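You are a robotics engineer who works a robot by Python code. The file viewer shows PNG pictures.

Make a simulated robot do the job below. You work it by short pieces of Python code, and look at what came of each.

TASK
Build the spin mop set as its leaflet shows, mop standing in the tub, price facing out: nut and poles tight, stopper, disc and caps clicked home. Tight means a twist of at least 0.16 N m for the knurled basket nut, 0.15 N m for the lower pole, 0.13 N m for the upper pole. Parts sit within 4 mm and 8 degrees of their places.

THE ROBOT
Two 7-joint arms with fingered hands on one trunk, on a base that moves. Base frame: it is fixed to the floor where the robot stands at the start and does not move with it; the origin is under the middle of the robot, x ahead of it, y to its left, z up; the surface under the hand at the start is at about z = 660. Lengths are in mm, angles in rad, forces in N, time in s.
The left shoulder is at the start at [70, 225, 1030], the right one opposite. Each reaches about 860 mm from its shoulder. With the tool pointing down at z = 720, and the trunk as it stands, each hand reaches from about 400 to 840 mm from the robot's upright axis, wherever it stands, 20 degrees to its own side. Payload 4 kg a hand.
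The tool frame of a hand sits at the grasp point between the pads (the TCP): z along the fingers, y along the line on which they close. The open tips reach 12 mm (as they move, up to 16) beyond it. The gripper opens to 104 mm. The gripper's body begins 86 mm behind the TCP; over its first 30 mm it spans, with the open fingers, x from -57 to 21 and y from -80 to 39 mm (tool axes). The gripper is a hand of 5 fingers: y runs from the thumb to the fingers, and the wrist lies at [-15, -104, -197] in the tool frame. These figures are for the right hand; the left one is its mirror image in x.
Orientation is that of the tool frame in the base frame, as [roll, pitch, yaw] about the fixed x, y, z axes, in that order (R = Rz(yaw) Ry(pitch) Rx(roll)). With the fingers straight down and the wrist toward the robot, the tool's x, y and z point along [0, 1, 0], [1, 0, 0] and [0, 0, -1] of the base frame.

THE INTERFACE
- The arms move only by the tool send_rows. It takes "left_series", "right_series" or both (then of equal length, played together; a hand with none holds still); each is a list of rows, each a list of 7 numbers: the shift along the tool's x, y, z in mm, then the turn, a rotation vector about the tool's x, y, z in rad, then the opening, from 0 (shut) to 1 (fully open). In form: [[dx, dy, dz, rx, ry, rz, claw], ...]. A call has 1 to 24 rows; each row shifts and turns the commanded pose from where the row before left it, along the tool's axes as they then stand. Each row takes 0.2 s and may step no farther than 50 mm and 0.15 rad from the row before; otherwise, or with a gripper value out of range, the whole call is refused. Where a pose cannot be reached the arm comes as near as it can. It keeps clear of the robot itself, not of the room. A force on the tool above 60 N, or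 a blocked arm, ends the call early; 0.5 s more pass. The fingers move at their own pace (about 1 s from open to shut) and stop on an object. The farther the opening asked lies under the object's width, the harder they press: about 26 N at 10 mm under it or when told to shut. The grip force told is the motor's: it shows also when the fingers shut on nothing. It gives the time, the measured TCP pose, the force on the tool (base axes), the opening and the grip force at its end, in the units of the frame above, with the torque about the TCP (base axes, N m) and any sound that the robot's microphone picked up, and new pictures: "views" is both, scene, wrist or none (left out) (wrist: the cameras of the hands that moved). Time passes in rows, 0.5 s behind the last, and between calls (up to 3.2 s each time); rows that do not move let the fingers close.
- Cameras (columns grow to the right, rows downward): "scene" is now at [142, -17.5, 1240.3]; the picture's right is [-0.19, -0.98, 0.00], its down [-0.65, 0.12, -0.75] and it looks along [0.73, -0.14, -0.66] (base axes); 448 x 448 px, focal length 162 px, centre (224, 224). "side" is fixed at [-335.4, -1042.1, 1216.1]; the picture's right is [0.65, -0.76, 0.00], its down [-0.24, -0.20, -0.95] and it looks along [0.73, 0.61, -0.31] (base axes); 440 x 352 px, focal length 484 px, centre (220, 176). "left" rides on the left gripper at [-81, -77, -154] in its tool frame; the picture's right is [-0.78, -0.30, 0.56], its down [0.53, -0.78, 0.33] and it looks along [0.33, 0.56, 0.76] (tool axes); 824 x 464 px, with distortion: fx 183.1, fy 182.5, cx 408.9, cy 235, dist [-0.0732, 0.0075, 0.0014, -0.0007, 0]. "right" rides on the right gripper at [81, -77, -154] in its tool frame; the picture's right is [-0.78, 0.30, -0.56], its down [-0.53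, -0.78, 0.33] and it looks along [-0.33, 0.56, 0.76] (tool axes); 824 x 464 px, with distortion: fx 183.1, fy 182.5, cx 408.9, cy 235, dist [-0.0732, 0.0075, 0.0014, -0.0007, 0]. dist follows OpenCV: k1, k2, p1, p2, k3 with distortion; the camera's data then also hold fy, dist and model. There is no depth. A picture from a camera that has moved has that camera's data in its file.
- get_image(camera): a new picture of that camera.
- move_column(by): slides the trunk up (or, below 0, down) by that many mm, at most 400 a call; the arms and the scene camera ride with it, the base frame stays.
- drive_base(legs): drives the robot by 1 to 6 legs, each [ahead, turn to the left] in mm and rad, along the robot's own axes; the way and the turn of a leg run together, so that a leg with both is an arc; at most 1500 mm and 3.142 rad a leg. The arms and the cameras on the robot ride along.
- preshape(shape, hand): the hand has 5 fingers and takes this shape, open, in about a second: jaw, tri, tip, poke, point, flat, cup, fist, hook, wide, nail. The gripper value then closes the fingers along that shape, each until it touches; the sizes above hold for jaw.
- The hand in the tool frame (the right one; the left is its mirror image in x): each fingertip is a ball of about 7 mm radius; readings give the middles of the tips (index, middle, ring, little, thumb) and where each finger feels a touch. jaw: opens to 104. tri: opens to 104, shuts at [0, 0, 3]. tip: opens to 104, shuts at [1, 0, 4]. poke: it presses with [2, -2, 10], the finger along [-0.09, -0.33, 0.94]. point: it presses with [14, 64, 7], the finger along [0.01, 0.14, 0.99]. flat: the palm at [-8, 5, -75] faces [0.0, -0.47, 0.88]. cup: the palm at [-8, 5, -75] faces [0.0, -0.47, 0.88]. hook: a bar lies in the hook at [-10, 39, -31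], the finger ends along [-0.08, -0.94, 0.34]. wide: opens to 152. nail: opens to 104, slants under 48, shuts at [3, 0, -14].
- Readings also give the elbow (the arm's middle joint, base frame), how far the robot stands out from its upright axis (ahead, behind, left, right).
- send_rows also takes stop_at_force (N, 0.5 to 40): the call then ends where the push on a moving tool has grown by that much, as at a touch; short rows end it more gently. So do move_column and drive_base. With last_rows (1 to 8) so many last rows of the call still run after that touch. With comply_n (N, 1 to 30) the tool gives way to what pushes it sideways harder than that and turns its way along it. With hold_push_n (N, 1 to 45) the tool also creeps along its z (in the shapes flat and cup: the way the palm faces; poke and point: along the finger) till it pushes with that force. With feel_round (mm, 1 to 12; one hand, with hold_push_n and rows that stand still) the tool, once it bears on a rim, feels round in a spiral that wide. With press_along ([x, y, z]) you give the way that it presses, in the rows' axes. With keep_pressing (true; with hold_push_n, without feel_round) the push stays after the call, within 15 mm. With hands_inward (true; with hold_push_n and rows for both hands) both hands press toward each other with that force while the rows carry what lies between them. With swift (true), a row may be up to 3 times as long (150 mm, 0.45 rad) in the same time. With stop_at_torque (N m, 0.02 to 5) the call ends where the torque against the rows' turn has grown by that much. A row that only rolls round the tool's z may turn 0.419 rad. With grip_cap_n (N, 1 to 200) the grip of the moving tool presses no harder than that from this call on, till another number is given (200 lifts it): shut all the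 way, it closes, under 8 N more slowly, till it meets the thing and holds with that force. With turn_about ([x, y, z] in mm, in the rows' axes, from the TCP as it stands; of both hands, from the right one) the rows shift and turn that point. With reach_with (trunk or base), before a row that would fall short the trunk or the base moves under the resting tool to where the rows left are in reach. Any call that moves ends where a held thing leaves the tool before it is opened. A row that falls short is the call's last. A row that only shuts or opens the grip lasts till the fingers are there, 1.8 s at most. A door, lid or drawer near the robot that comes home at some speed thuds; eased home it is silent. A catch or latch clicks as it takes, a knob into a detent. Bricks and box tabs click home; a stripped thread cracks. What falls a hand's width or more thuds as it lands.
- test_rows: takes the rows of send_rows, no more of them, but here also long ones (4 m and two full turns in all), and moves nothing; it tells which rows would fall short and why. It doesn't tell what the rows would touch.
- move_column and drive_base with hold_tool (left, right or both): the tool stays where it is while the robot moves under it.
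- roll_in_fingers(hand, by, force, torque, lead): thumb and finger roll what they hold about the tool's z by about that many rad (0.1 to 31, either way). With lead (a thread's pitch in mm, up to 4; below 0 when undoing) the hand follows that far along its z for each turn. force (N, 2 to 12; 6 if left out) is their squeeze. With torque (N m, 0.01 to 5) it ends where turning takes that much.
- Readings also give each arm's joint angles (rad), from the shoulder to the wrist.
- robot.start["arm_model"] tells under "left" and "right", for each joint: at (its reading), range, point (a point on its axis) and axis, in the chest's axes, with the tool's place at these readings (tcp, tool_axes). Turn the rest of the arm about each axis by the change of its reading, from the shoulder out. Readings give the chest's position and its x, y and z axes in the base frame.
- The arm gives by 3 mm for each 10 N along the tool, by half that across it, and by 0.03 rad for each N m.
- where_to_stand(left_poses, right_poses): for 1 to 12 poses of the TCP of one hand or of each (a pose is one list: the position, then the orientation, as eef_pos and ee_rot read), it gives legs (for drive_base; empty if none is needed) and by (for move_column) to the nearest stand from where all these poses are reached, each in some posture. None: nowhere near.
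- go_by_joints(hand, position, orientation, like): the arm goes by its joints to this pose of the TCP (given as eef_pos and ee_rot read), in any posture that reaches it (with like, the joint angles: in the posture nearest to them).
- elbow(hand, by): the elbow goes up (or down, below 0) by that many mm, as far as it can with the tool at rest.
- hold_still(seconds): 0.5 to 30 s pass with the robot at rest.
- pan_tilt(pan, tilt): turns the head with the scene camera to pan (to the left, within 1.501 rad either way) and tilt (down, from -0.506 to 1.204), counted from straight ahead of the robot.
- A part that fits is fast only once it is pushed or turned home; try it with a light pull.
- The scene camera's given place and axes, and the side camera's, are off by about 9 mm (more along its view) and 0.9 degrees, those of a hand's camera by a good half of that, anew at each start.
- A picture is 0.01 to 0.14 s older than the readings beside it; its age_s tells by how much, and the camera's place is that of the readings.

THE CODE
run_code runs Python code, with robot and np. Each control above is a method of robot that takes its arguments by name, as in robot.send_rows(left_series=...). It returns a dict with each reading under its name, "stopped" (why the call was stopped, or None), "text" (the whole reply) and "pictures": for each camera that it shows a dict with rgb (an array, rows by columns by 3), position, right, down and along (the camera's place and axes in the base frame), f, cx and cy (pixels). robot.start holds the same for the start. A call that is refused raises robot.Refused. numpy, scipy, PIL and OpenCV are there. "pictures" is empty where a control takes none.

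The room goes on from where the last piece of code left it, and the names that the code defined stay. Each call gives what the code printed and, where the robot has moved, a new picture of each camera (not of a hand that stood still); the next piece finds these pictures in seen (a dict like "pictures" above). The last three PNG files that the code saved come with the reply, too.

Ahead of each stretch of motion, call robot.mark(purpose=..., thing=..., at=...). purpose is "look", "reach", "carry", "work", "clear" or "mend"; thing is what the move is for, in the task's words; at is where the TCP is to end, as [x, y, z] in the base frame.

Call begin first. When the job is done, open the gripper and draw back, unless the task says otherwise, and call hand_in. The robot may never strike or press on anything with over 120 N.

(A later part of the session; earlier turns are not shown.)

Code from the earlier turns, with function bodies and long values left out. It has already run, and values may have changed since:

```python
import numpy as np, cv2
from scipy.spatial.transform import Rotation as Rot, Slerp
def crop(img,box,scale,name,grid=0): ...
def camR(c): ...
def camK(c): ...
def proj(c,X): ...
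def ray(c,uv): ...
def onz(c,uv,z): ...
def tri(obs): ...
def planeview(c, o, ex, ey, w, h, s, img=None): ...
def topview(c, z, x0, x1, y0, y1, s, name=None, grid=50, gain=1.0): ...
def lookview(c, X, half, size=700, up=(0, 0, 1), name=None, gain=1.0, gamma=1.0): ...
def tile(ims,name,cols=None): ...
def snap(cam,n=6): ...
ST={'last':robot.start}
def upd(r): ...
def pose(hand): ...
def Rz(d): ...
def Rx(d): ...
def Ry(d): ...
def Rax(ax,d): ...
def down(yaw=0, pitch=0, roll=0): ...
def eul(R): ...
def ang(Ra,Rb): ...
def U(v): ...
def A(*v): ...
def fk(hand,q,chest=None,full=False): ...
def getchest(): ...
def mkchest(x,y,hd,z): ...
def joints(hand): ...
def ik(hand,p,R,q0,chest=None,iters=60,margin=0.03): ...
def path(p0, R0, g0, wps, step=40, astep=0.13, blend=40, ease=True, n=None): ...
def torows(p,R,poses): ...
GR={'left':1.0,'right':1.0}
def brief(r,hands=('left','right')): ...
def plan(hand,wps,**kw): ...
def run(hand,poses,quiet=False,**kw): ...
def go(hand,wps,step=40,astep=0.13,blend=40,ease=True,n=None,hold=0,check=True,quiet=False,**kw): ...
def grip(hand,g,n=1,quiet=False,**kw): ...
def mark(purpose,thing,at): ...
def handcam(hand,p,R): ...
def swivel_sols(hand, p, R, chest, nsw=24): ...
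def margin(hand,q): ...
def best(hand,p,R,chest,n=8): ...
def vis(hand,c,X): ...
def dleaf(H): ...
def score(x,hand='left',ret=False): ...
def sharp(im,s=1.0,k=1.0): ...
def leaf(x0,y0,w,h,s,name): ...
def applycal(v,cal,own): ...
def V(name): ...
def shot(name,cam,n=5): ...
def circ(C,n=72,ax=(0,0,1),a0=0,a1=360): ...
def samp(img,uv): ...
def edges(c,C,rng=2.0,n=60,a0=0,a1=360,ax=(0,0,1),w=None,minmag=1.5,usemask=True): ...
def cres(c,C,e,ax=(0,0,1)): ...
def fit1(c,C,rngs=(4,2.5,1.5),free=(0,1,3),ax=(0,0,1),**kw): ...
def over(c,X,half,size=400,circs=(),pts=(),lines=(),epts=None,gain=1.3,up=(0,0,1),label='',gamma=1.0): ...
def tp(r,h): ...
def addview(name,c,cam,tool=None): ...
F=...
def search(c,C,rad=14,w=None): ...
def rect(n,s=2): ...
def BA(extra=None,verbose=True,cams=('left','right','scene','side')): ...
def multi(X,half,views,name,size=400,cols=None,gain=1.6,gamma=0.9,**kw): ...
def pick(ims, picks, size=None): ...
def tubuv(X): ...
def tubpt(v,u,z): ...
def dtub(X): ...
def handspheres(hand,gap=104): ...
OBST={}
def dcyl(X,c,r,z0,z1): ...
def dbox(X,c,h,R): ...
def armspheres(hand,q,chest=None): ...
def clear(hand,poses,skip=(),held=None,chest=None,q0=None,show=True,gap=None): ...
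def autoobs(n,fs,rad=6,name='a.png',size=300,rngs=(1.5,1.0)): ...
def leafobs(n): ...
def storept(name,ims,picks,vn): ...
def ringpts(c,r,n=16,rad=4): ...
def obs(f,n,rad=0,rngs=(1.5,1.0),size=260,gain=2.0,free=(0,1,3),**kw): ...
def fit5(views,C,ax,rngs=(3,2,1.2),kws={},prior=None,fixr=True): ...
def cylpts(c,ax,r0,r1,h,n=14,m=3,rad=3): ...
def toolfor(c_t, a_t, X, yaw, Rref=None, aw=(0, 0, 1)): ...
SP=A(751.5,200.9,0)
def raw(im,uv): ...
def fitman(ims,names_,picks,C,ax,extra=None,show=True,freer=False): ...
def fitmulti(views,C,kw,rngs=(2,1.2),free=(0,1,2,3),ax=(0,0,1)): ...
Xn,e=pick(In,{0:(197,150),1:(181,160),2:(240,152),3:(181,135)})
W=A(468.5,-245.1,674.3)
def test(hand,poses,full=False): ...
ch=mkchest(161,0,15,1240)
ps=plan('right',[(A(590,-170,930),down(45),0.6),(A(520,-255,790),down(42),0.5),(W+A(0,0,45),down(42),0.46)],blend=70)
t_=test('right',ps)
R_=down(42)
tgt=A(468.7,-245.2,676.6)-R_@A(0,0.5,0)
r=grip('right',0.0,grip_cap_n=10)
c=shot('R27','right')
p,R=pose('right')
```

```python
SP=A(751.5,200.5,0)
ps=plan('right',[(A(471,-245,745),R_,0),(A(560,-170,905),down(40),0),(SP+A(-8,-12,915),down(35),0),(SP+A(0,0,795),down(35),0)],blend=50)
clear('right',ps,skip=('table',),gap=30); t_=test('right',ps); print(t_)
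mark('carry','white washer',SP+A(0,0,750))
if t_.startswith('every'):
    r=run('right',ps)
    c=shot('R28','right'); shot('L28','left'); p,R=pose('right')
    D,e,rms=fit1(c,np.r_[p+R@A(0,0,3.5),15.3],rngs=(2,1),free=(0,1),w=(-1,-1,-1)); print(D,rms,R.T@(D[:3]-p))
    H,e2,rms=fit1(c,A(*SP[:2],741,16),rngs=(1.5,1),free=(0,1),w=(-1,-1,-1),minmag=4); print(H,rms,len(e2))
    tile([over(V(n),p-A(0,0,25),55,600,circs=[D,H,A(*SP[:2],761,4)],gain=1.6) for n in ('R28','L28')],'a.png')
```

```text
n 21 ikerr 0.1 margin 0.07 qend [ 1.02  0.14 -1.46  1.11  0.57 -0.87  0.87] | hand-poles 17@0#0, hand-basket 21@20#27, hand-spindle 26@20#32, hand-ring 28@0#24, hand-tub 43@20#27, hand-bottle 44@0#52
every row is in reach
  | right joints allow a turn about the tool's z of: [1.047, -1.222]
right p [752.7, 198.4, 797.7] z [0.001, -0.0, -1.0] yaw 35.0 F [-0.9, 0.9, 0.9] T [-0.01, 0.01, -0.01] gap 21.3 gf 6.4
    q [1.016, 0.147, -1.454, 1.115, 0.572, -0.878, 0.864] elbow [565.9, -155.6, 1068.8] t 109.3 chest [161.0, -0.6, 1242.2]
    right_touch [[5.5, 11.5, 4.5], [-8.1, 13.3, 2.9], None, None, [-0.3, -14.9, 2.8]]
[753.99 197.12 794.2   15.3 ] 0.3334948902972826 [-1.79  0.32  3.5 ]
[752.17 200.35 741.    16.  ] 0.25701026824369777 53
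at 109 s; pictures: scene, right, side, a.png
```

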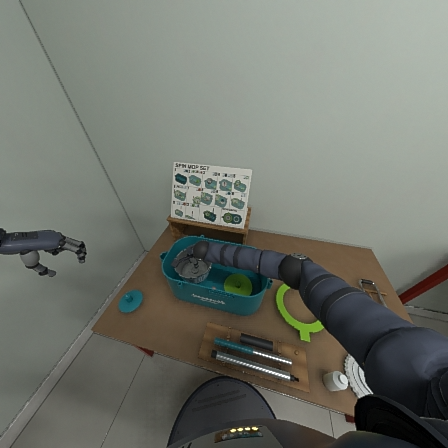

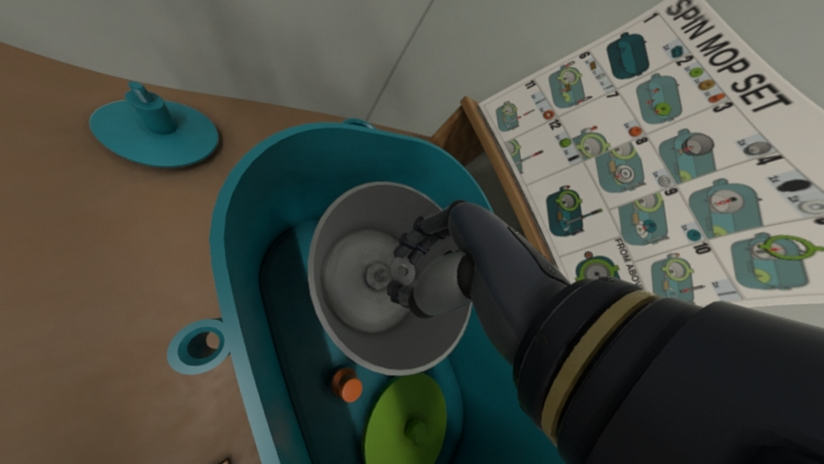

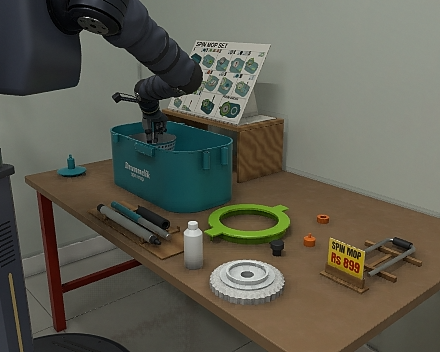

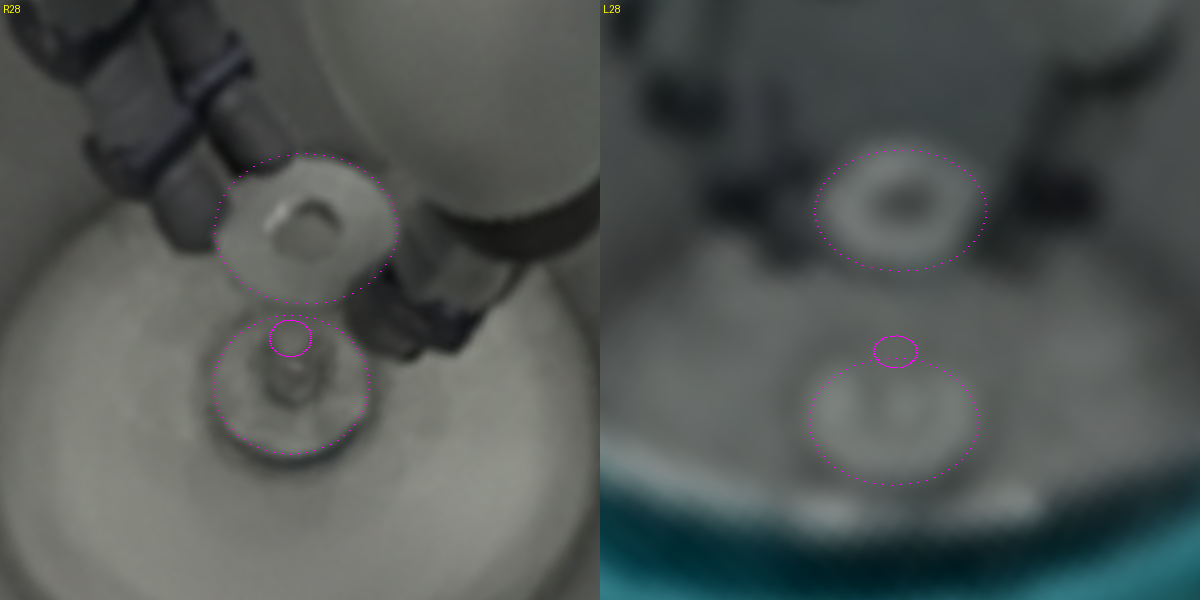

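```python
p,R=pose('right'); t_=p+A(-1.5,3.2,0); t_[2]=0
r=go('right',[(t_+A(0,0,775),R,0)],step=11,quiet=True); print(pose('right')[0],t_)
p,R=pose('right'); t_=(t_+p*[1,1,0])/2
r=go('right',[(t_+A(0,0,744),R,0)],step=4,ease=False,stop_at_force=2.5)
c=shot('R29','right'); p,R=pose('right')
tile([over(c,p,45,600,circs=[A(*SP[:2],741,16),A(*SP[:2],761,4)],gain=1.8)],'a.png')
```

```text
[750.9 204.  774.6] [751.2 201.6   0. ]
STOPPED: stopped in row 7 (right hand): the force on the tool changed by as much as was asked; the commanded pose now lies on the row's line, as far along as the tool got
  | right joints allow a turn about the tool's z of: [0.873, -0.349]
  | stopped in row 7 (right hand): the force on the tool changed by as much as was asked; the commanded pose now lies on the row's line, as far along as the tool got
right p [749.9, 201.5, 755.3] z [0.004, -0.001, -1.0] yaw 35.0 F [0.1, -0.2, 0.8] T [0.0, 0.01, -0.04] gap 20.5 gf 8.4
    q [0.955, 0.084, -1.459, 0.972, 0.525, -0.78, 0.855] elbow [548.1, -137.6, 1052.5] t 112.2 chest [160.8, -0.7, 1242.2]
    right_touch [[6.9, 10.8, 3.6], [-6.9, 12.7, 5.1], None, None, [-1.1, -15.1, 2.9]]
at 112 s; pictures: scene, right, side, a.png
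```

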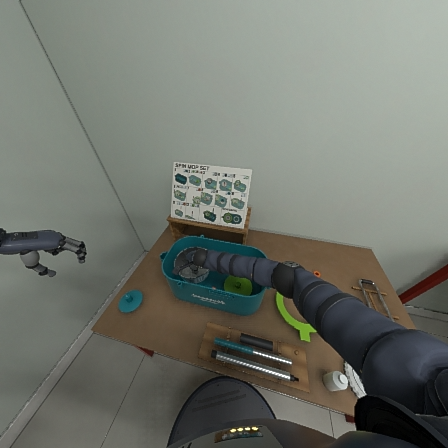

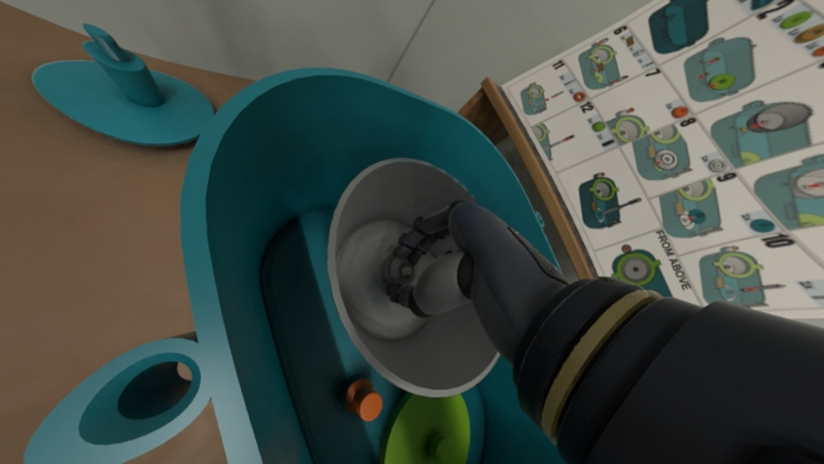

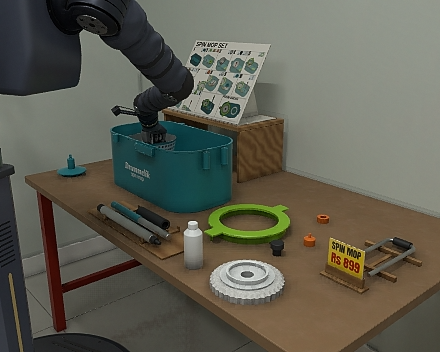

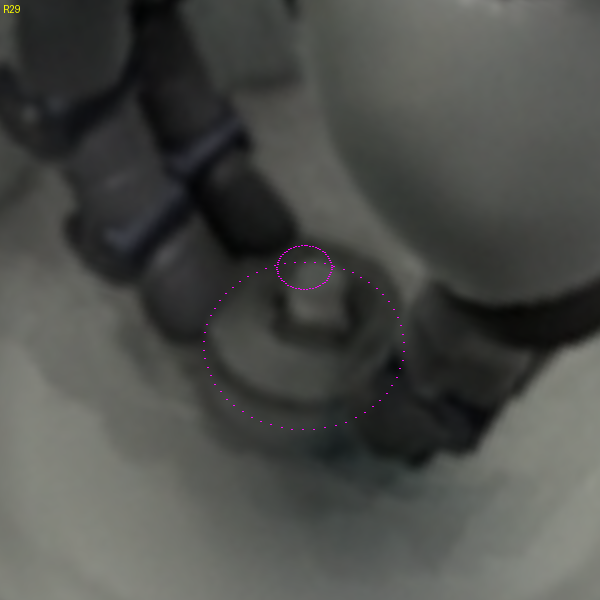

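```python
mark('work','white washer',pose('right')[0]-A(0,0,3))
r=grip('right',0,n=6,hold_push_n=5)
p,R=pose('right')
mark('clear','white washer',SP+A(0,0,900))
r=run('right',[(p+A(0,0,3),R,0.42)]*2+[(p+A(0,0,3),R,0.42)],grip_cap_n=200,quiet=True)
r=go('right',[(A(751,199,830),R,0.45)],step=30)
c=shot('R30','right'); shot('L30','left'); shot('S30','scene')
C1,E1=fitmulti(['R30','L30'],A(*SP[:2],814,83.2),dict(w=(1,1,1),minmag=15))
tile([over(V(n),SP+A(0,0,745),40,500,circs=[A(*SP[:2],744,15.3),A(*SP[:2],760,4)],gain=1.8) for n in ('R30','L30','S30')],'a.png')
```

```text
| right joints allow a turn about the tool's z of: [0.873, -0.349]
right p [750.6, 203.8, 755.1] z [0.006, 0.003, -1.0] yaw 35.0 F [-0.2, 0.4, 4.9] T [0.03, -0.05, -0.02] gap 20.2 gf 9.8
    q [0.953, 0.082, -1.459, 0.967, 0.522, -0.773, 0.855] elbow [551.7, -133.5, 1053.9] t 113.6 chest [159.2, -0.9, 1241.3]
    right_mean force [-0.03, -0.51, 3.71]
    right_touch [[7.0, 11.1, 4.3], [-8.1, 12.7, 6.4], None, None, [-0.1, -14.7, 2.7]]
  | right joints allow a turn about the tool's z of: [1.222, -1.222]
right p [752.5, 199.1, 830.7] z [0.01, 0.004, -1.0] yaw 34.9 F [0.1, 0.2, -1.1] T [0.0, 0.04, 0.01] gap 46.2 gf 0.0
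    q [1.045, 0.178, -1.422, 1.213, 0.576, -0.958, 0.871] elbow [571.5, -163.0, 1080.1] t 116.0 chest [159.7, -0.0, 1241.2]
[749.87 201.7  817.35  81.67] {'R30': (23, 0.21), 'L30': (36, 0.16)}
at 116 s; pictures: scene, right, side, a.png
```

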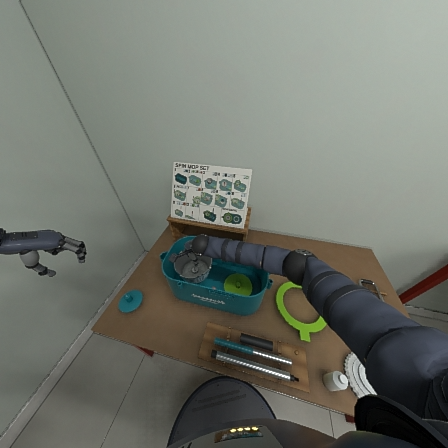

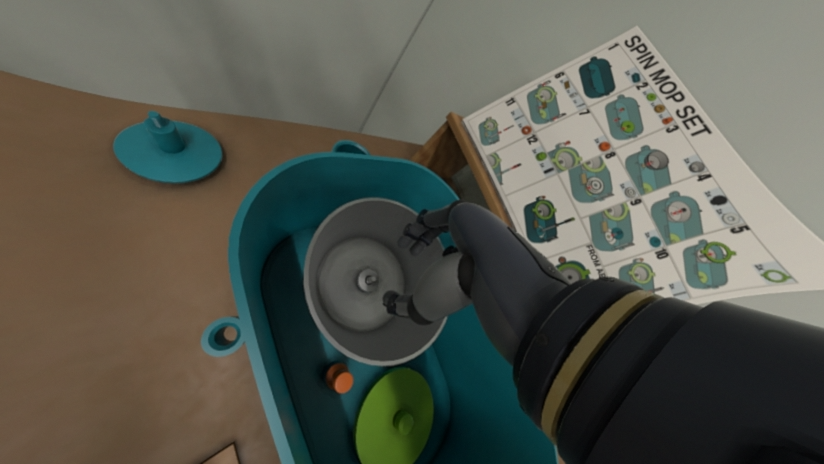

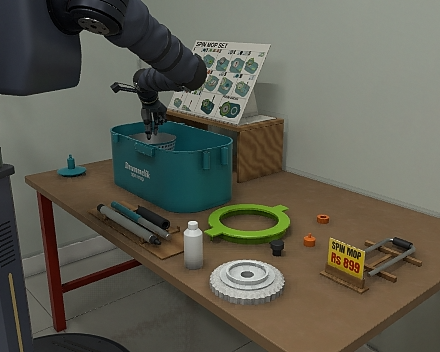

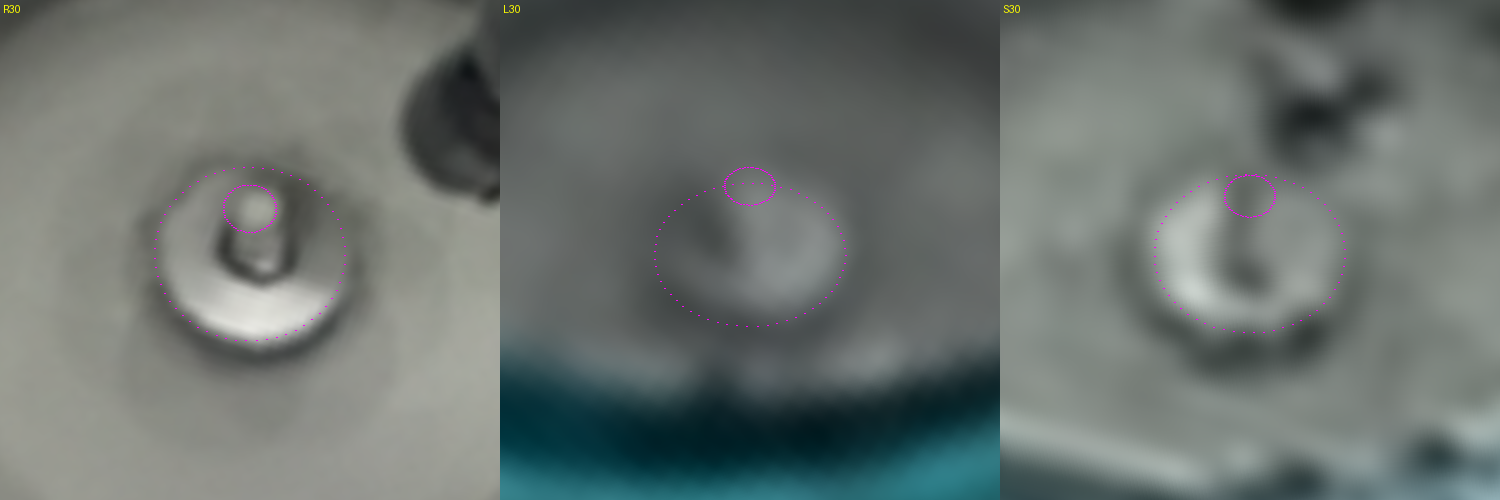

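```python
In=multi(A(566,-451,680),30,['R26','R17','S25','D0'],'b.png',gain=2.0,size=400,circs=[A(566,-451,691,15.5),A(566,-451,660,10)])
ps=plan('right',[(A(745,190,925),down(35),0.6),(A(600,-330,915),down(15),0.6)],blend=60)
ps2=path(ps[-1][0],ps[-1][1],0.6,[(A(566,-451,745),down(10),0.48)])
clear('right',ps+ps2); print(test('right',ps+ps2))
```

```text
n 24 ikerr 0.2 margin 0.03 qend [ 1.36  1.66 -2.54  1.71 -1.11 -0.28  2.67] | hand-basket 46@0#16, hand-tub 54@0#25, hand-ring 55@23#0, hand-mop 58@23#32
every row is in reach
at 116 s; pictures: scene, side, b.png
```

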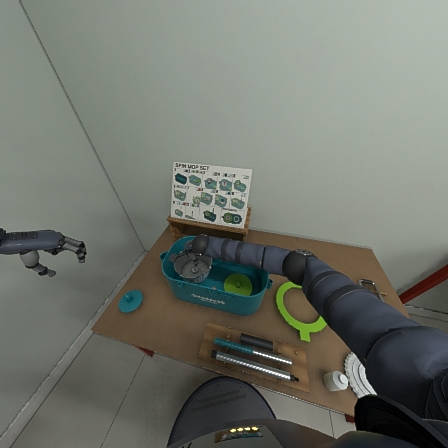

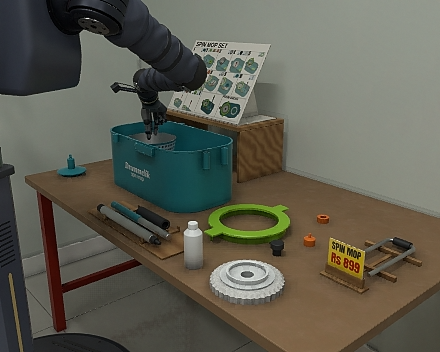

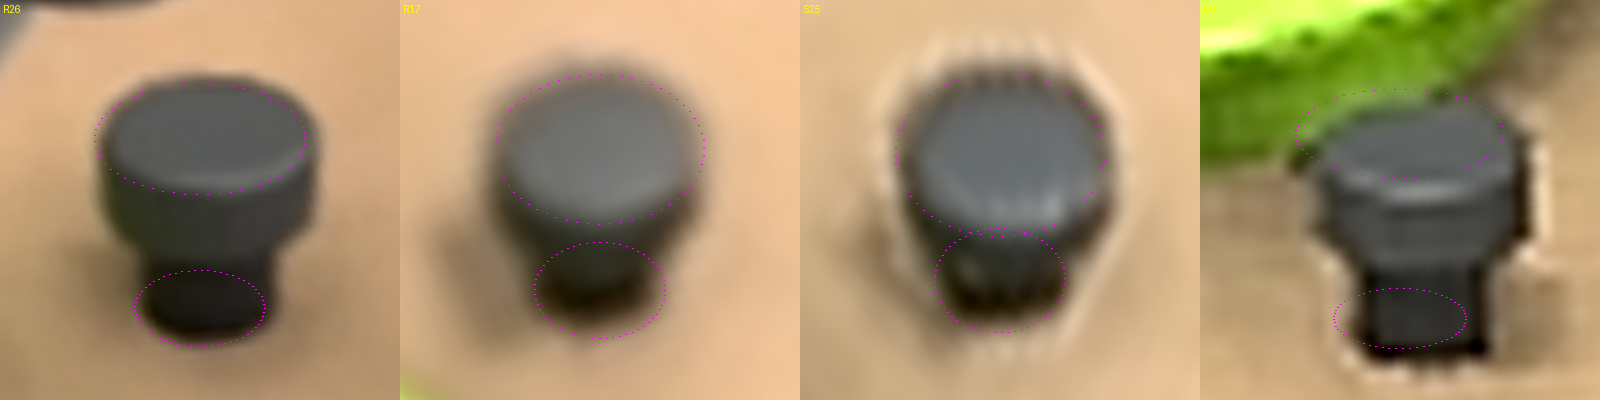

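```python
N=A(565.7,-452,691)
ps=plan('right',[(A(745,190,925),down(35),0.6),(A(620,-300,915),down(10),0.8),(N+A(0,0,50),down(0),1.0)],blend=80)
clear('right',ps); t_=test('right',ps); print(t_)
mark('reach','basket nut',N-A(0,0,2))
if t_.startswith('every'):
    r=run('right',ps)
    r=upd(robot.preshape(shape='tip',hand='right')); GR['right']=1.0; print(r['right_fingertips'],r['right_finger_gap'])
    c=shot('R31','right'); F['nut']=np.r_[N,15.5]
    tile([over(c,N,35,500,circs=[np.r_[N,15.5],np.r_[N[:2],660,10],np.r_[N[:2],679,16]],gain=1.8)],'a.png')
```

```text
n 22 ikerr 0.2 margin 0.19 qend [ 0.91  1.61 -2.14  1.75 -0.78 -0.42  2.54] | hand-mop 40@21#32, hand-basket 46@0#16, hand-ring 51@21#0, hand-tub 54@0#25
every row is in reach
  | right joints allow a turn about the tool's z of: [2.269, -0.175]
right p [563.1, -452.0, 740.2] z [-0.007, 0.005, -1.0] yaw 0.2 F [0.3, 0.1, 0.3] T [0.02, 0.03, -0.01] gap 103.1 gf 0.2
    q [0.836, 1.609, -2.072, 1.752, -0.792, -0.412, 2.555] elbow [367.9, -520.5, 1229.2] t 120.7 chest [161.3, -0.8, 1239.7]
[[-0.1, 58.0, 2.4], [-8.8, -2.5, -44.6], [-23.8, -6.7, -55.5], [-35.8, -9.0, -62.5], [0.0, -59.4, 2.1]] 98.0
at 122 s; pictures: scene, right, side, a.png
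```

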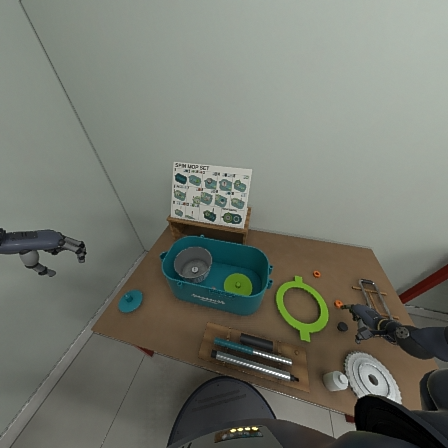

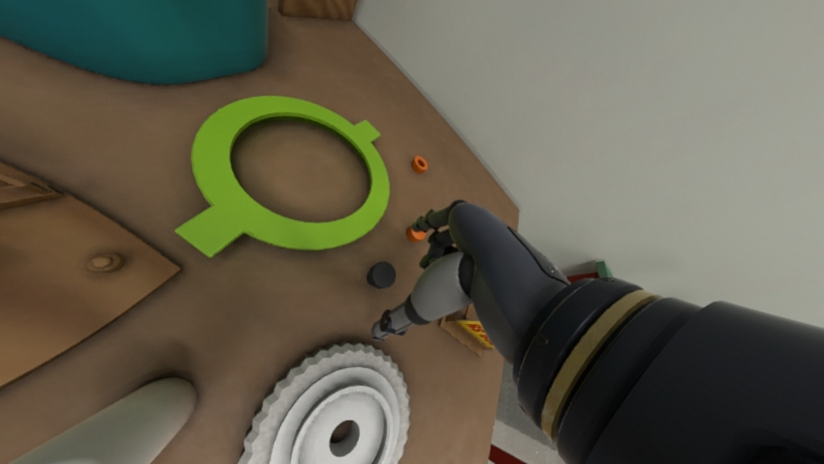

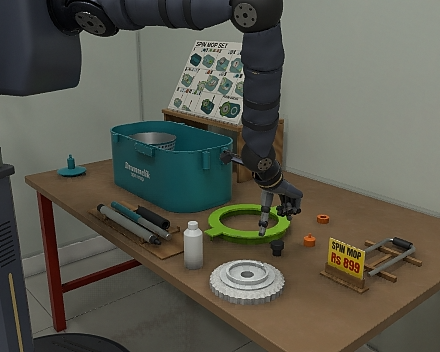

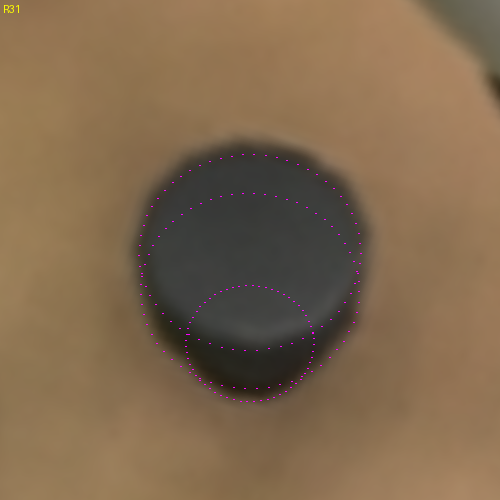

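```python
R_=down(0); tgt=A(566.2,-452.8,689.5)
r=go('right',[(tgt+A(0,0,22),R_,0.55),(tgt,R_,0.47)],step=14,blend=8,hold=1); 
r=grip('right',0.0,grip_cap_n=15); print(r['right_fingertips'])
c=shot('R32','right'); p,R=pose('right')
tile([over(c,p,40,500,circs=[np.r_[p[:2],692,15.7],np.r_[p[:2],660,10]],gain=2.0),over(shot('D32','side'),p,50,500,gain=1.6)],'a.png')
```

```text
| right joints allow a turn about the tool's z of: [2.269, -0.175]
right p [568.7, -453.4, 690.2] z [0.005, -0.003, -1.0] yaw -0.3 F [0.3, 1.0, -0.8] T [0.01, 0.0, 0.02] gap 45.2 gf 0.0
    q [0.747, 1.438, -2.1, 1.587, -0.897, -0.51, 2.756] elbow [403.0, -502.1, 1190.4] t 123.4 chest [161.2, -0.6, 1239.7]
  | right joints allow a turn about the tool's z of: [2.269, -0.175]
right p [568.8, -453.5, 690.3] z [0.005, -0.003, -1.0] yaw -0.3 F [-0.2, -0.7, 0.4] T [0.03, 0.0, -0.02] gap 28.1 gf 14.9
    q [0.749, 1.438, -2.1, 1.587, -0.897, -0.51, 2.756] elbow [403.0, -502.1, 1190.4] t 124.9 chest [161.3, -0.6, 1239.7]
    right_mean force [-0.17, 0.06, 0.16]
    right_touch [[0.7, 14.9, 4.3], None, None, None, [0.8, -18.1, 2.7]]
[[0.2, 18.7, 3.5], [-8.9, -4.0, -52.5], [-25.2, -7.3, -60.9], [-35.6, -8.3, -66.6], [0.1, -23.1, 2.9]]
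at 125 s; pictures: scene, right, side, a.png
```

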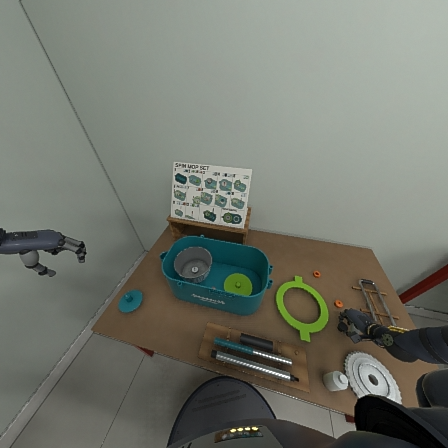

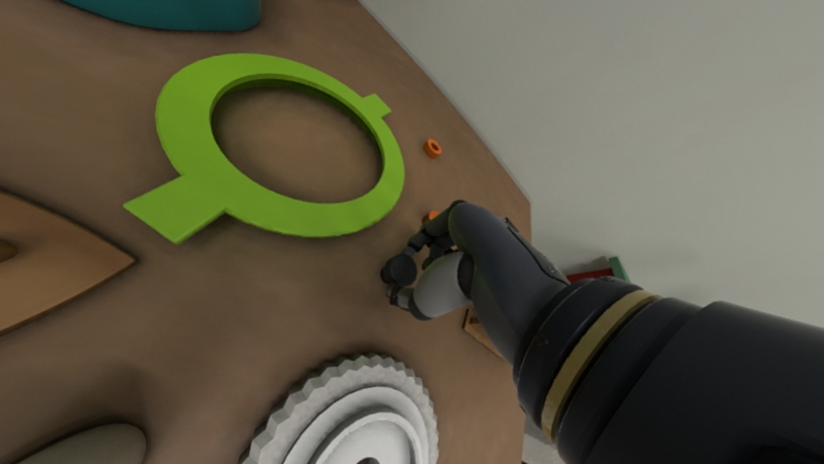

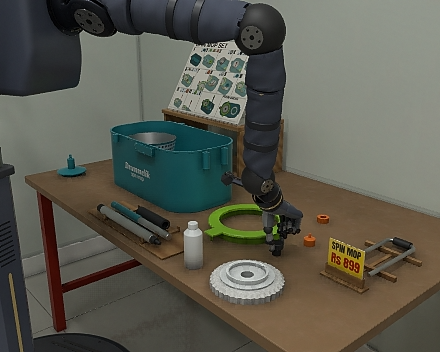

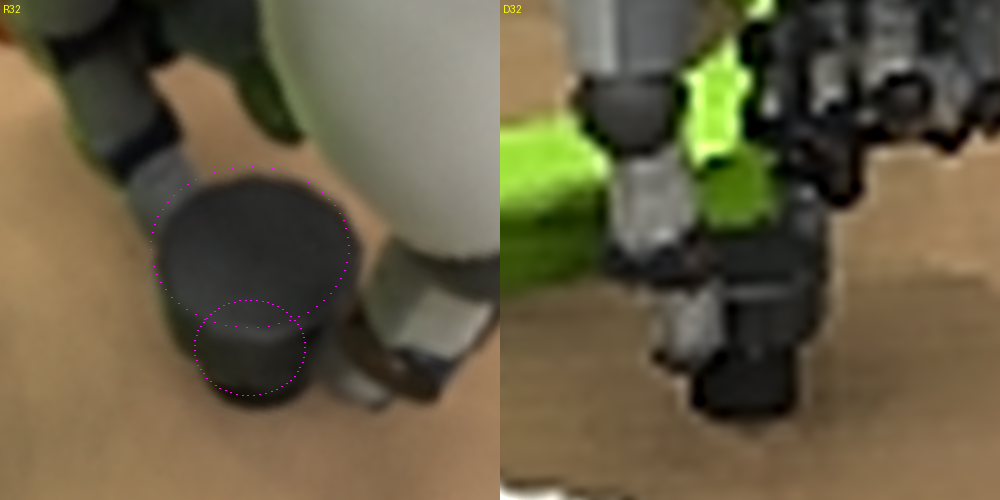

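```python
lib6=r'''
CMD={}
def skew(v): return np.array([[0,-v[2],v[1]],[v[2],0,-v[0]],[-v[1],v[0],0]])
def unloaded(hand):
    p,R=pose(hand); r=ST['last']; Fv=np.array(r.get(hand+'_mean force',r[hand+'_contact_force']),float)
    if hand+'_mean force' in r: Fv=(Fv+np.array(r[hand+'_contact_force']))/2
    n=np.linalg.norm(Fv)
    if n>2.5: p=p-0.25*Fv-0.2*A(0,0,Fv[2])
    return p,R,n
def resync(hand):
    p,R,n=unloaded(hand); CMD[hand]=[p,R,np.diag([1.3**2]*3+[0.004**2]*3)]
def cmd(hand): return CMD[hand][0].copy(),CMD[hand][1].copy()
def kf(hand,p1,R1,stopped=False,line=None,push=None,loose=False):
    p0,R0,P=CMD[hand]; pm,Rm,n=unloaded(hand)
    if stopped:
        if ang(R0,R1)>0.02 or line is None: resync(hand); return
        # nearest point of the planned line
        pts=np.array([p0]+line); best_=None
        for a,b in zip(pts[:-1],pts[1:]):
            d=b-a; L=d@d
            if L<1e-9: continue
            x=a+d*np.clip((pm-a)@d/L,0,1); e=np.linalg.norm(x-pm)
            if best_ is None or e<best_[0]: best_=(e,x,U(d))
        if best_ is None: resync(hand); return
        p1=best_[1]; P=P.copy(); P[:3,:3]+=25*np.outer(best_[2],best_[2])+0.6*np.eye(3)
    d=p1-p0; Fm=np.eye(6); Fm[:3,3:]=-skew(d); P=Fm@P@Fm.T+np.diag([0.15**2]*3+[0.0004**2]*3)
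    if push is not None: P[:3,:3]+=400*np.outer(push,push)
    if loose: P+=np.diag([9.]*3+[0.01**2]*3)
    sp=(1.0 if np.linalg.norm(d)<60 else 1.8)+0.08*n*(n>2.5); Rn=np.diag([sp**2]*3+[(0.004+0.0005*n*(n>2.5))**2]*3)
    y=np.r_[pm-p1,Rot.from_matrix(Rm@R1.T).as_rotvec()]
    if y@np.linalg.solve(P+Rn,y)>40: print('  (filter reset, innovation',y[:3],np.degrees(y[3:]),')'); resync(hand); return
    K=P@np.linalg.inv(P+Rn); x=K@y; CMD[hand]=[p1+x[:3],Rot.from_rotvec(x[3:]).as_matrix()@R1,(np.eye(6)-K)@P]
def plan(hand,wps,**kw):
    p,R=cmd(hand); return path(p,R,GR[hand],wps,**kw)
def test(hand,poses,full=False):
    p,R=cmd(hand); k=int(np.ceil(len(poses)/24)); idx=sorted(set(list(range(k-1,len(poses),k))[:23]+[len(poses)-1]))
    r=robot.test_rows(**{hand+'_series':torows(p,R,[poses[i] for i in idx])}); return r['text'] if full else r['text'].split('\n')[0][:260]
def run(hand,poses,quiet=False,**kw):
    nch=int(np.ceil(len(poses)/24)); sz=int(np.ceil(len(poses)/nch)); r=None
    for i in range(0,len(poses),sz):
        p,R=cmd(hand); ps=poses[i:i+sz]; rows=torows(p,R,ps)
        r=upd(robot.send_rows(**{hand+'_series':rows},**kw)); GR[hand]=rows[-1][6]
        push=None
        if 'hold_push_n' in kw: push=R@U(kw.get('press_along',(0,0,1)))
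        kf(hand,ps[-1][0],ps[-1][1],bool(r['stopped']) and 'hold_push_n' not in kw,[x[0] for x in ps],push,loose=('feel_round' in kw or 'comply_n' in kw))
        if r['stopped']: break
    if not quiet or r['stopped']: brief(r,(hand,)); print('    cmd',cmd(hand)[0])
    return r
def grip(hand,g,n=1,quiet=False,**kw):
    p,R=cmd(hand); return run(hand,[(p,R,g)]*n,quiet=quiet,**kw)
def brief(r,hands=('left','right')):
    known=('time_s','left_','right_','trunk travel','robot x','stands out','chest ','head pan')
    for l in r['text'].split('\n'):
        if not l.startswith(known): print('  |',l[:330])
    for h in hands:
        if h+'_eef_pos' not in r: continue
        R=Rot.from_euler('xyz',r[h+'_ee_rot']).as_matrix()
        print(h,'p',r[h+'_eef_pos'],'z',np.round(R[:,2],3).tolist(),'yaw %.1f'%np.degrees(np.arctan2(R[1,1],R[0,1])),'F',r[h+'_contact_force'],'T',r[h+'_wrist_torque'],'gap',r[h+'_finger_gap'],'gf',r[h+'_grasp_force'])
        print('    q',r[h+'_joint angles'],'t',r['time_s'],'chest z',r['chest position'][2],*['%s %s'%(k[len(h)+1:],r[k]) for k in r if k.startswith(h+'_') and k[len(h)+1:] not in ('eef_pos','ee_rot','contact_force','wrist_torque','finger_gap','grasp_force','shape','fingertips','joint angles','elbow')])
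'''
open('lib6.py','w').write(lib6); exec(lib6)
resync('left'); resync('right')
SP=A(751.8,200.3,0); R_=down(35); off=R_@A(0.4,-2,0)
ps=plan('right',[(A(572,-440,780),down(0),0),(A(630,-230,915),down(20),0),(SP+A(-8,-15,925),R_,0),(SP-off+A(0,0,812),R_,0)],blend=60)
clear('right',ps,skip=('table',),gap=30,held=[[0,-2,22,10]]); t_=test('right',ps); print(t_)
mark('carry','basket nut',SP+A(0,0,788))
if t_.startswith('every'):
    r=run('right',ps)
    c=shot('R33','right'); shot('L33','left'); p,R=pose('right')
    n1=np.r_[p+R@A(0.4,-2,-1.7),15.7]; n2=np.r_[p+R@A(0.4,-2,30.3),10]
    tile([over(V(n),p-A(0,0,30),50,600,circs=[n1,n2,A(*SP[:2],744,15.3),A(*SP[:2],760,4)],gain=2.0) for n in ('R33','L33')],'a.png')
```

```text
n 23 ikerr 0.2 margin 0.20 qend [ 1.    0.15 -1.38  1.15  0.56 -0.93  0.82] | held-spindle 18@22#0, hand-basket 28@22#25, hand-ring 33@0#0, held-tub 37@11#0, hand-tub 41@22#27, hand-spindle 41@22#32, held-ring 42@0#0, hand-mop 54@0#32
every row is in reach
  | right joints allow a turn about the tool's z of: [1.047, -1.222]
right p [750.5, 201.1, 810.1] z [-0.003, 0.003, -1.0] yaw 35.3 F [-0.6, 0.3, 0.7] T [0.0, 0.01, 0.01] gap 27.7 gf 14.7
    q [0.991, 0.147, -1.381, 1.143, 0.552, -0.923, 0.819] t 130.1 chest z 1240.6 touch [[0.2, 15.1, 3.1], None, None, None, [0.2, -17.5, 3.0]]
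    cmd [751.18 201.55 811.12]
at 130 s; pictures: scene, right, side, a.png
```

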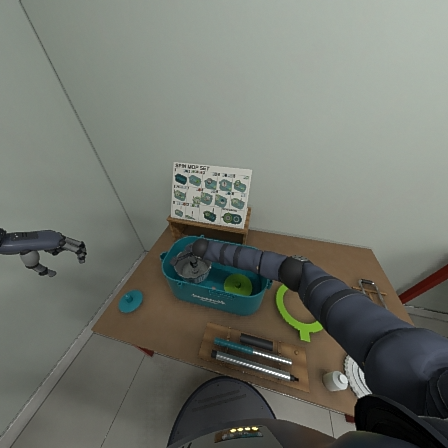

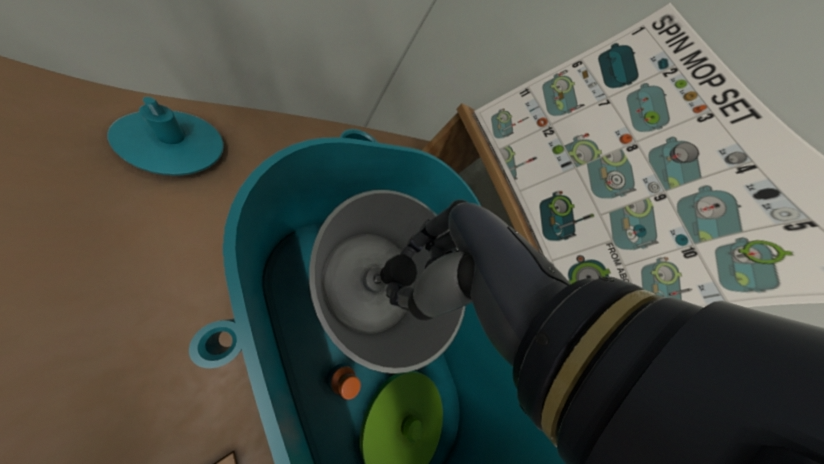

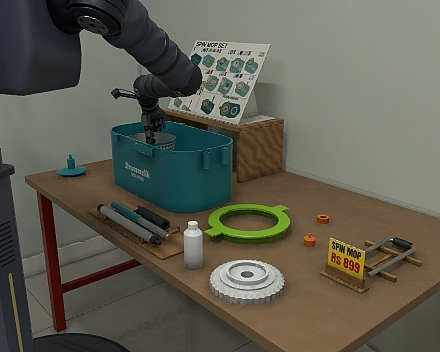

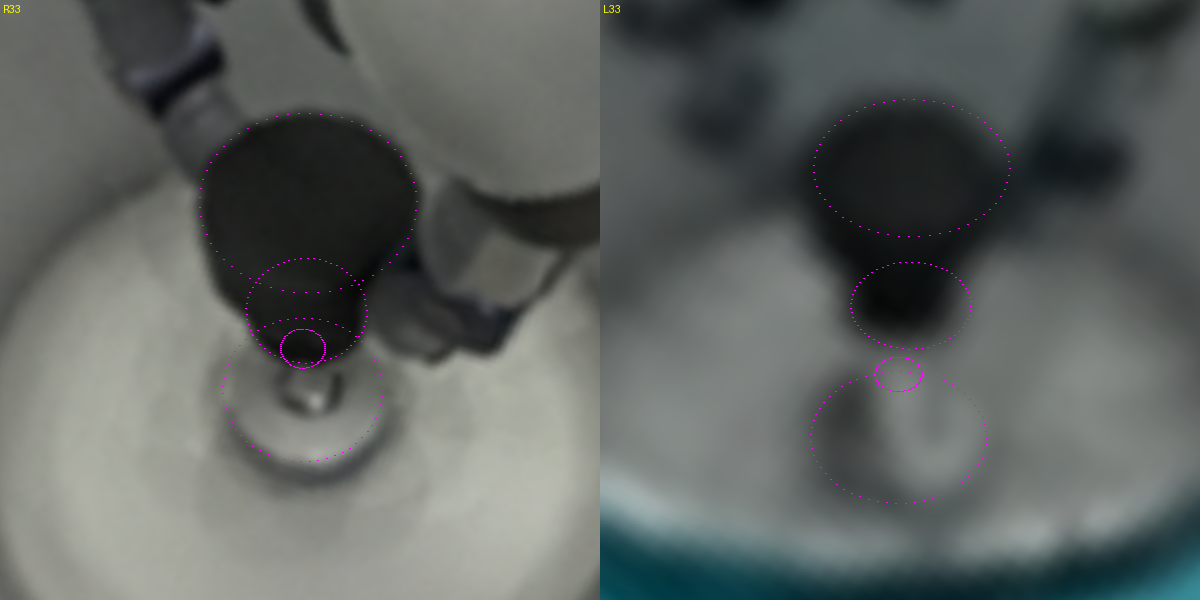

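```python
p,R=cmd('right'); t_=(p+A(1.8,-2.0,0))*[1,1,0]; R_=down(35)
r=go('right',[(t_+A(0,0,799),R_,0),(t_+A(0,0,774),R_,0)],step=4,blend=3,ease=False,stop_at_force=3)
c=shot('R34','right'); shot('L34','left'); p,R=pose('right')
n1=np.r_[p+R@A(0.4,-2,-1.7),15.7]; n2=np.r_[p+R@A(0.4,-2,30.3),10]
tile([over(V(n),p-A(0,0,25),45,600,circs=[n1,n2,A(*SP[:2],744,15.3)],gain=2.2) for n in ('R34','L34')],'a.png')
```

```text
| right joints allow a turn about the tool's z of: [1.047, -1.047]
  | stopped in row 10 (right hand): the force on the tool changed by as much as was asked; the commanded pose now lies on the row's line, as far along as the tool got
right p [751.4, 200.3, 782.8] z [-0.001, 0.003, -1.0] yaw 34.8 F [-0.1, 1.9, 1.3] T [0.03, -0.03, 0.01] gap 27.8 gf 14.4
    q [0.955, 0.119, -1.384, 1.063, 0.522, -0.86, 0.817] t 132.6 chest z 1240.9 touch [[0.3, 14.9, 3.9], None, None, None, [1.2, -16.6, 3.4]]
    cmd [751.95 200.02 782.81]
at 133 s; pictures: scene, right, side, a.png
```

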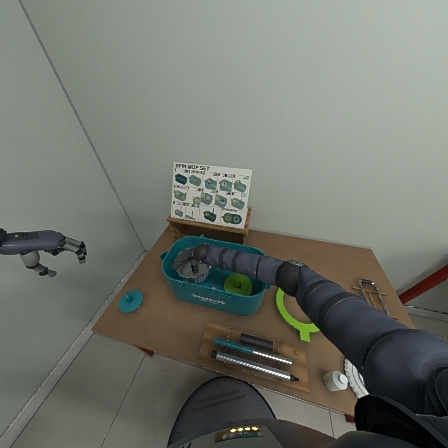

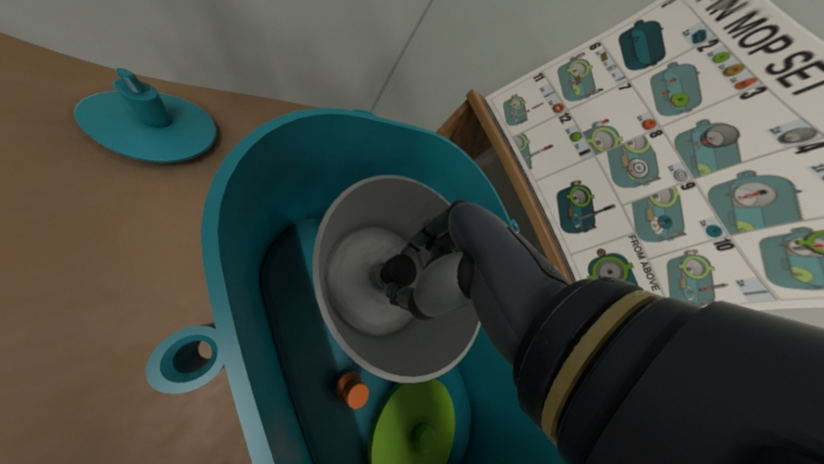

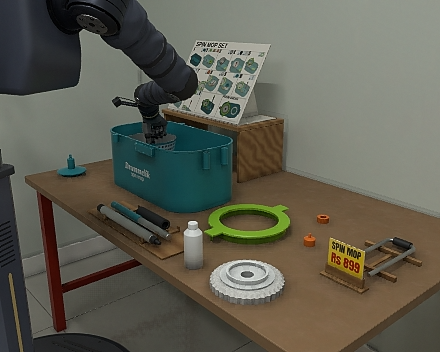

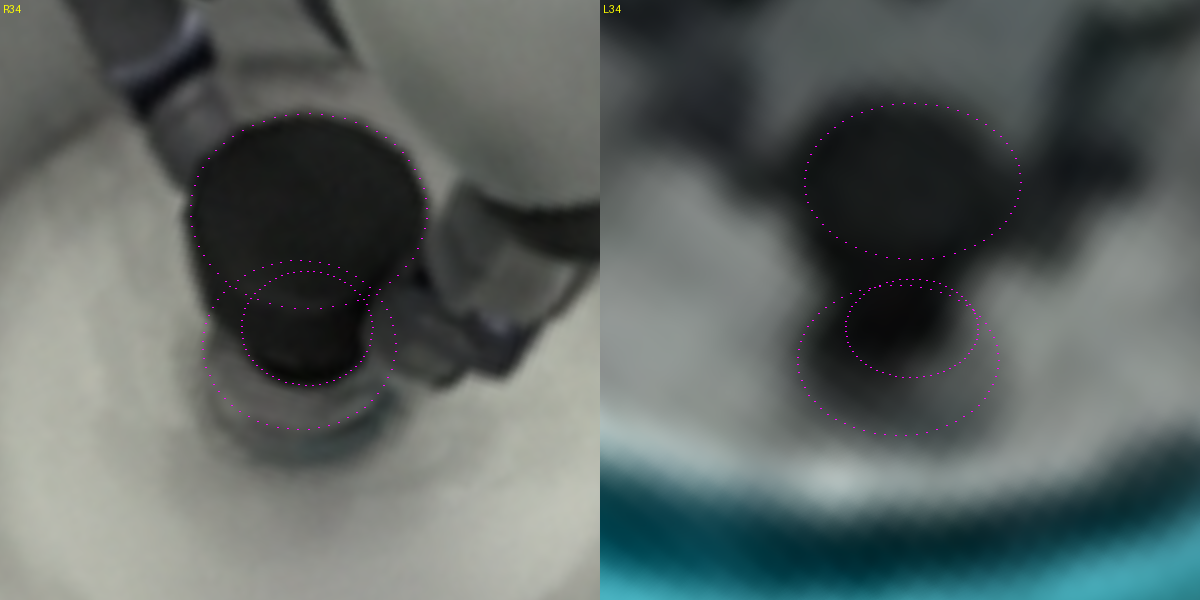

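```python
mark('work','basket nut',cmd('right')[0]-A(0,0,8))
r=upd(robot.roll_in_fingers(hand='right',by=12.6,force=8,torque=0.22,lead=1.5)); brief(r,('right',)); print(r['right_fingertips']); resync('right'); GR['right']=r['right_finger_gap']/104
c=shot('R35','right'); shot('L35','left'); p,R=pose('right')
def nutview(ns,zb): 
    tile([over(V(n),SP+A(0,0,760),45,600,circs=[A(751,200,zb+32,15.7),A(751,200,zb,10),A(*SP[:2],744,15.3)],gain=2.2) for n in ns],'a.png')
nutview(('R34','R35'),752)
```

```text
| fingers rolled: 12.636
  | strokes: 18
right p [754.0, 199.8, 780.2] z [-0.003, 0.002, -1.0] yaw 34.8 F [-1.4, 0.1, 0.4] T [0.03, 0.02, -0.01] gap 35.2 gf 0.1
    q [0.953, 0.117, -1.384, 1.052, 0.522, -0.853, 0.813] t 168.6 chest z 1241.0
[[6.8, 23.1, 3.2], [-8.7, -2.2, -52.3], [-25.3, -5.2, -59.6], [-36.2, -5.9, -65.3], [-5.9, -25.3, 3.8]]
at 169 s; pictures: scene, right, side, a.png
```

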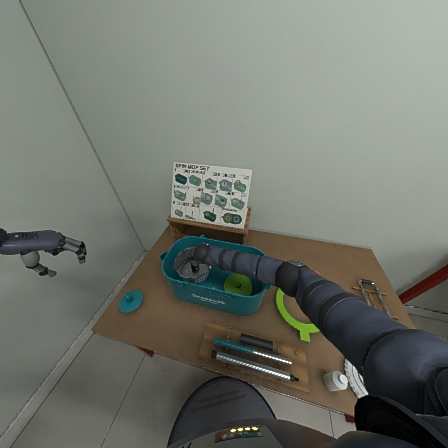

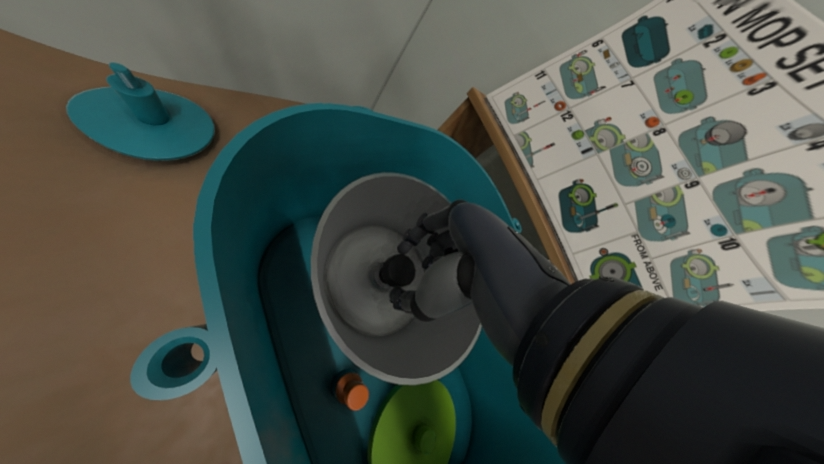

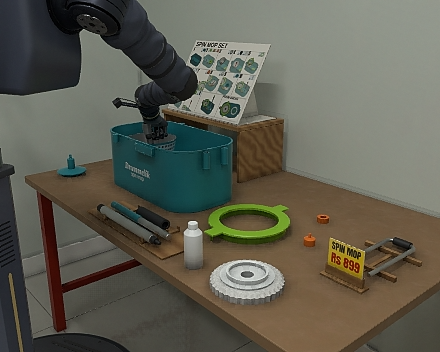

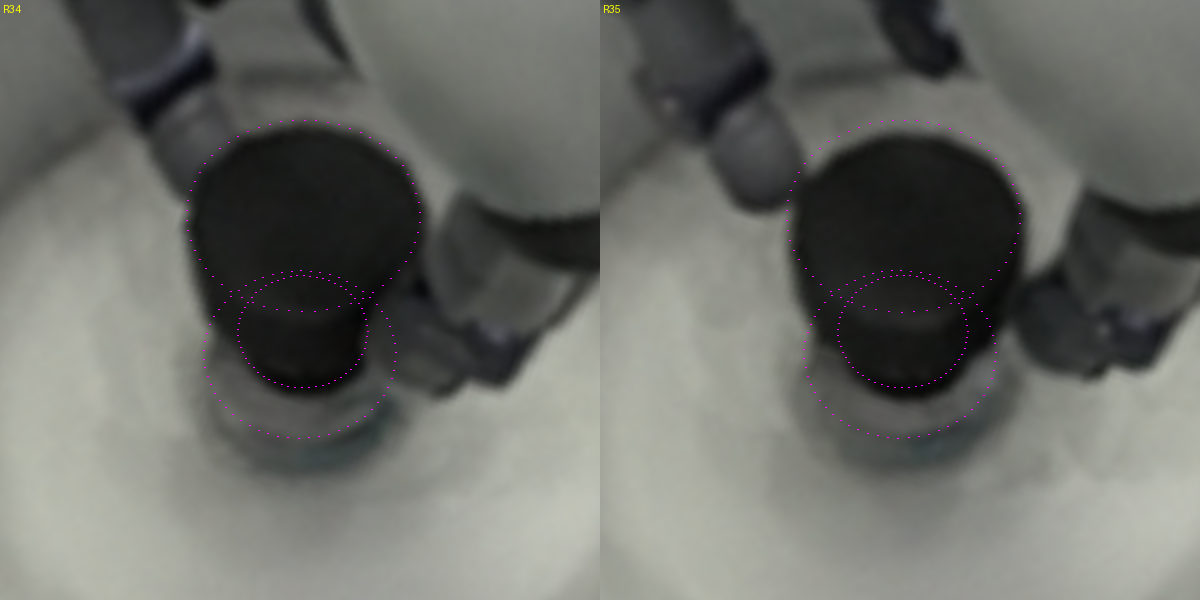

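```python
r=upd(robot.roll_in_fingers(hand='right',by=20,force=8,torque=0.22,lead=1.25)); brief(r,('right',)); print(r['right_fingertips']); resync('right'); GR['right']=r['right_finger_gap']/104
c=shot('R36','right')
nutview(('R35','R36'),746)
```

```text
| fingers rolled: 18.797
  | strokes: 30
right p [753.4, 198.5, 776.8] z [-0.0, -0.0, -1.0] yaw 34.9 F [0.4, 0.2, 0.1] T [0.0, 0.02, -0.02] gap 33.3 gf 0.0
    q [0.949, 0.112, -1.386, 1.04, 0.517, -0.846, 0.81] t 230.3 chest z 1241.0 mean force [-0.42, -1.64, 0.12]
[[0.1, 24.4, 3.3], [-8.1, -2.5, -50.9], [-25.5, -5.1, -58.6], [-36.8, -7.4, -65.6], [0.4, -26.8, 3.8]]
at 230 s; pictures: scene, right, side, a.png
```

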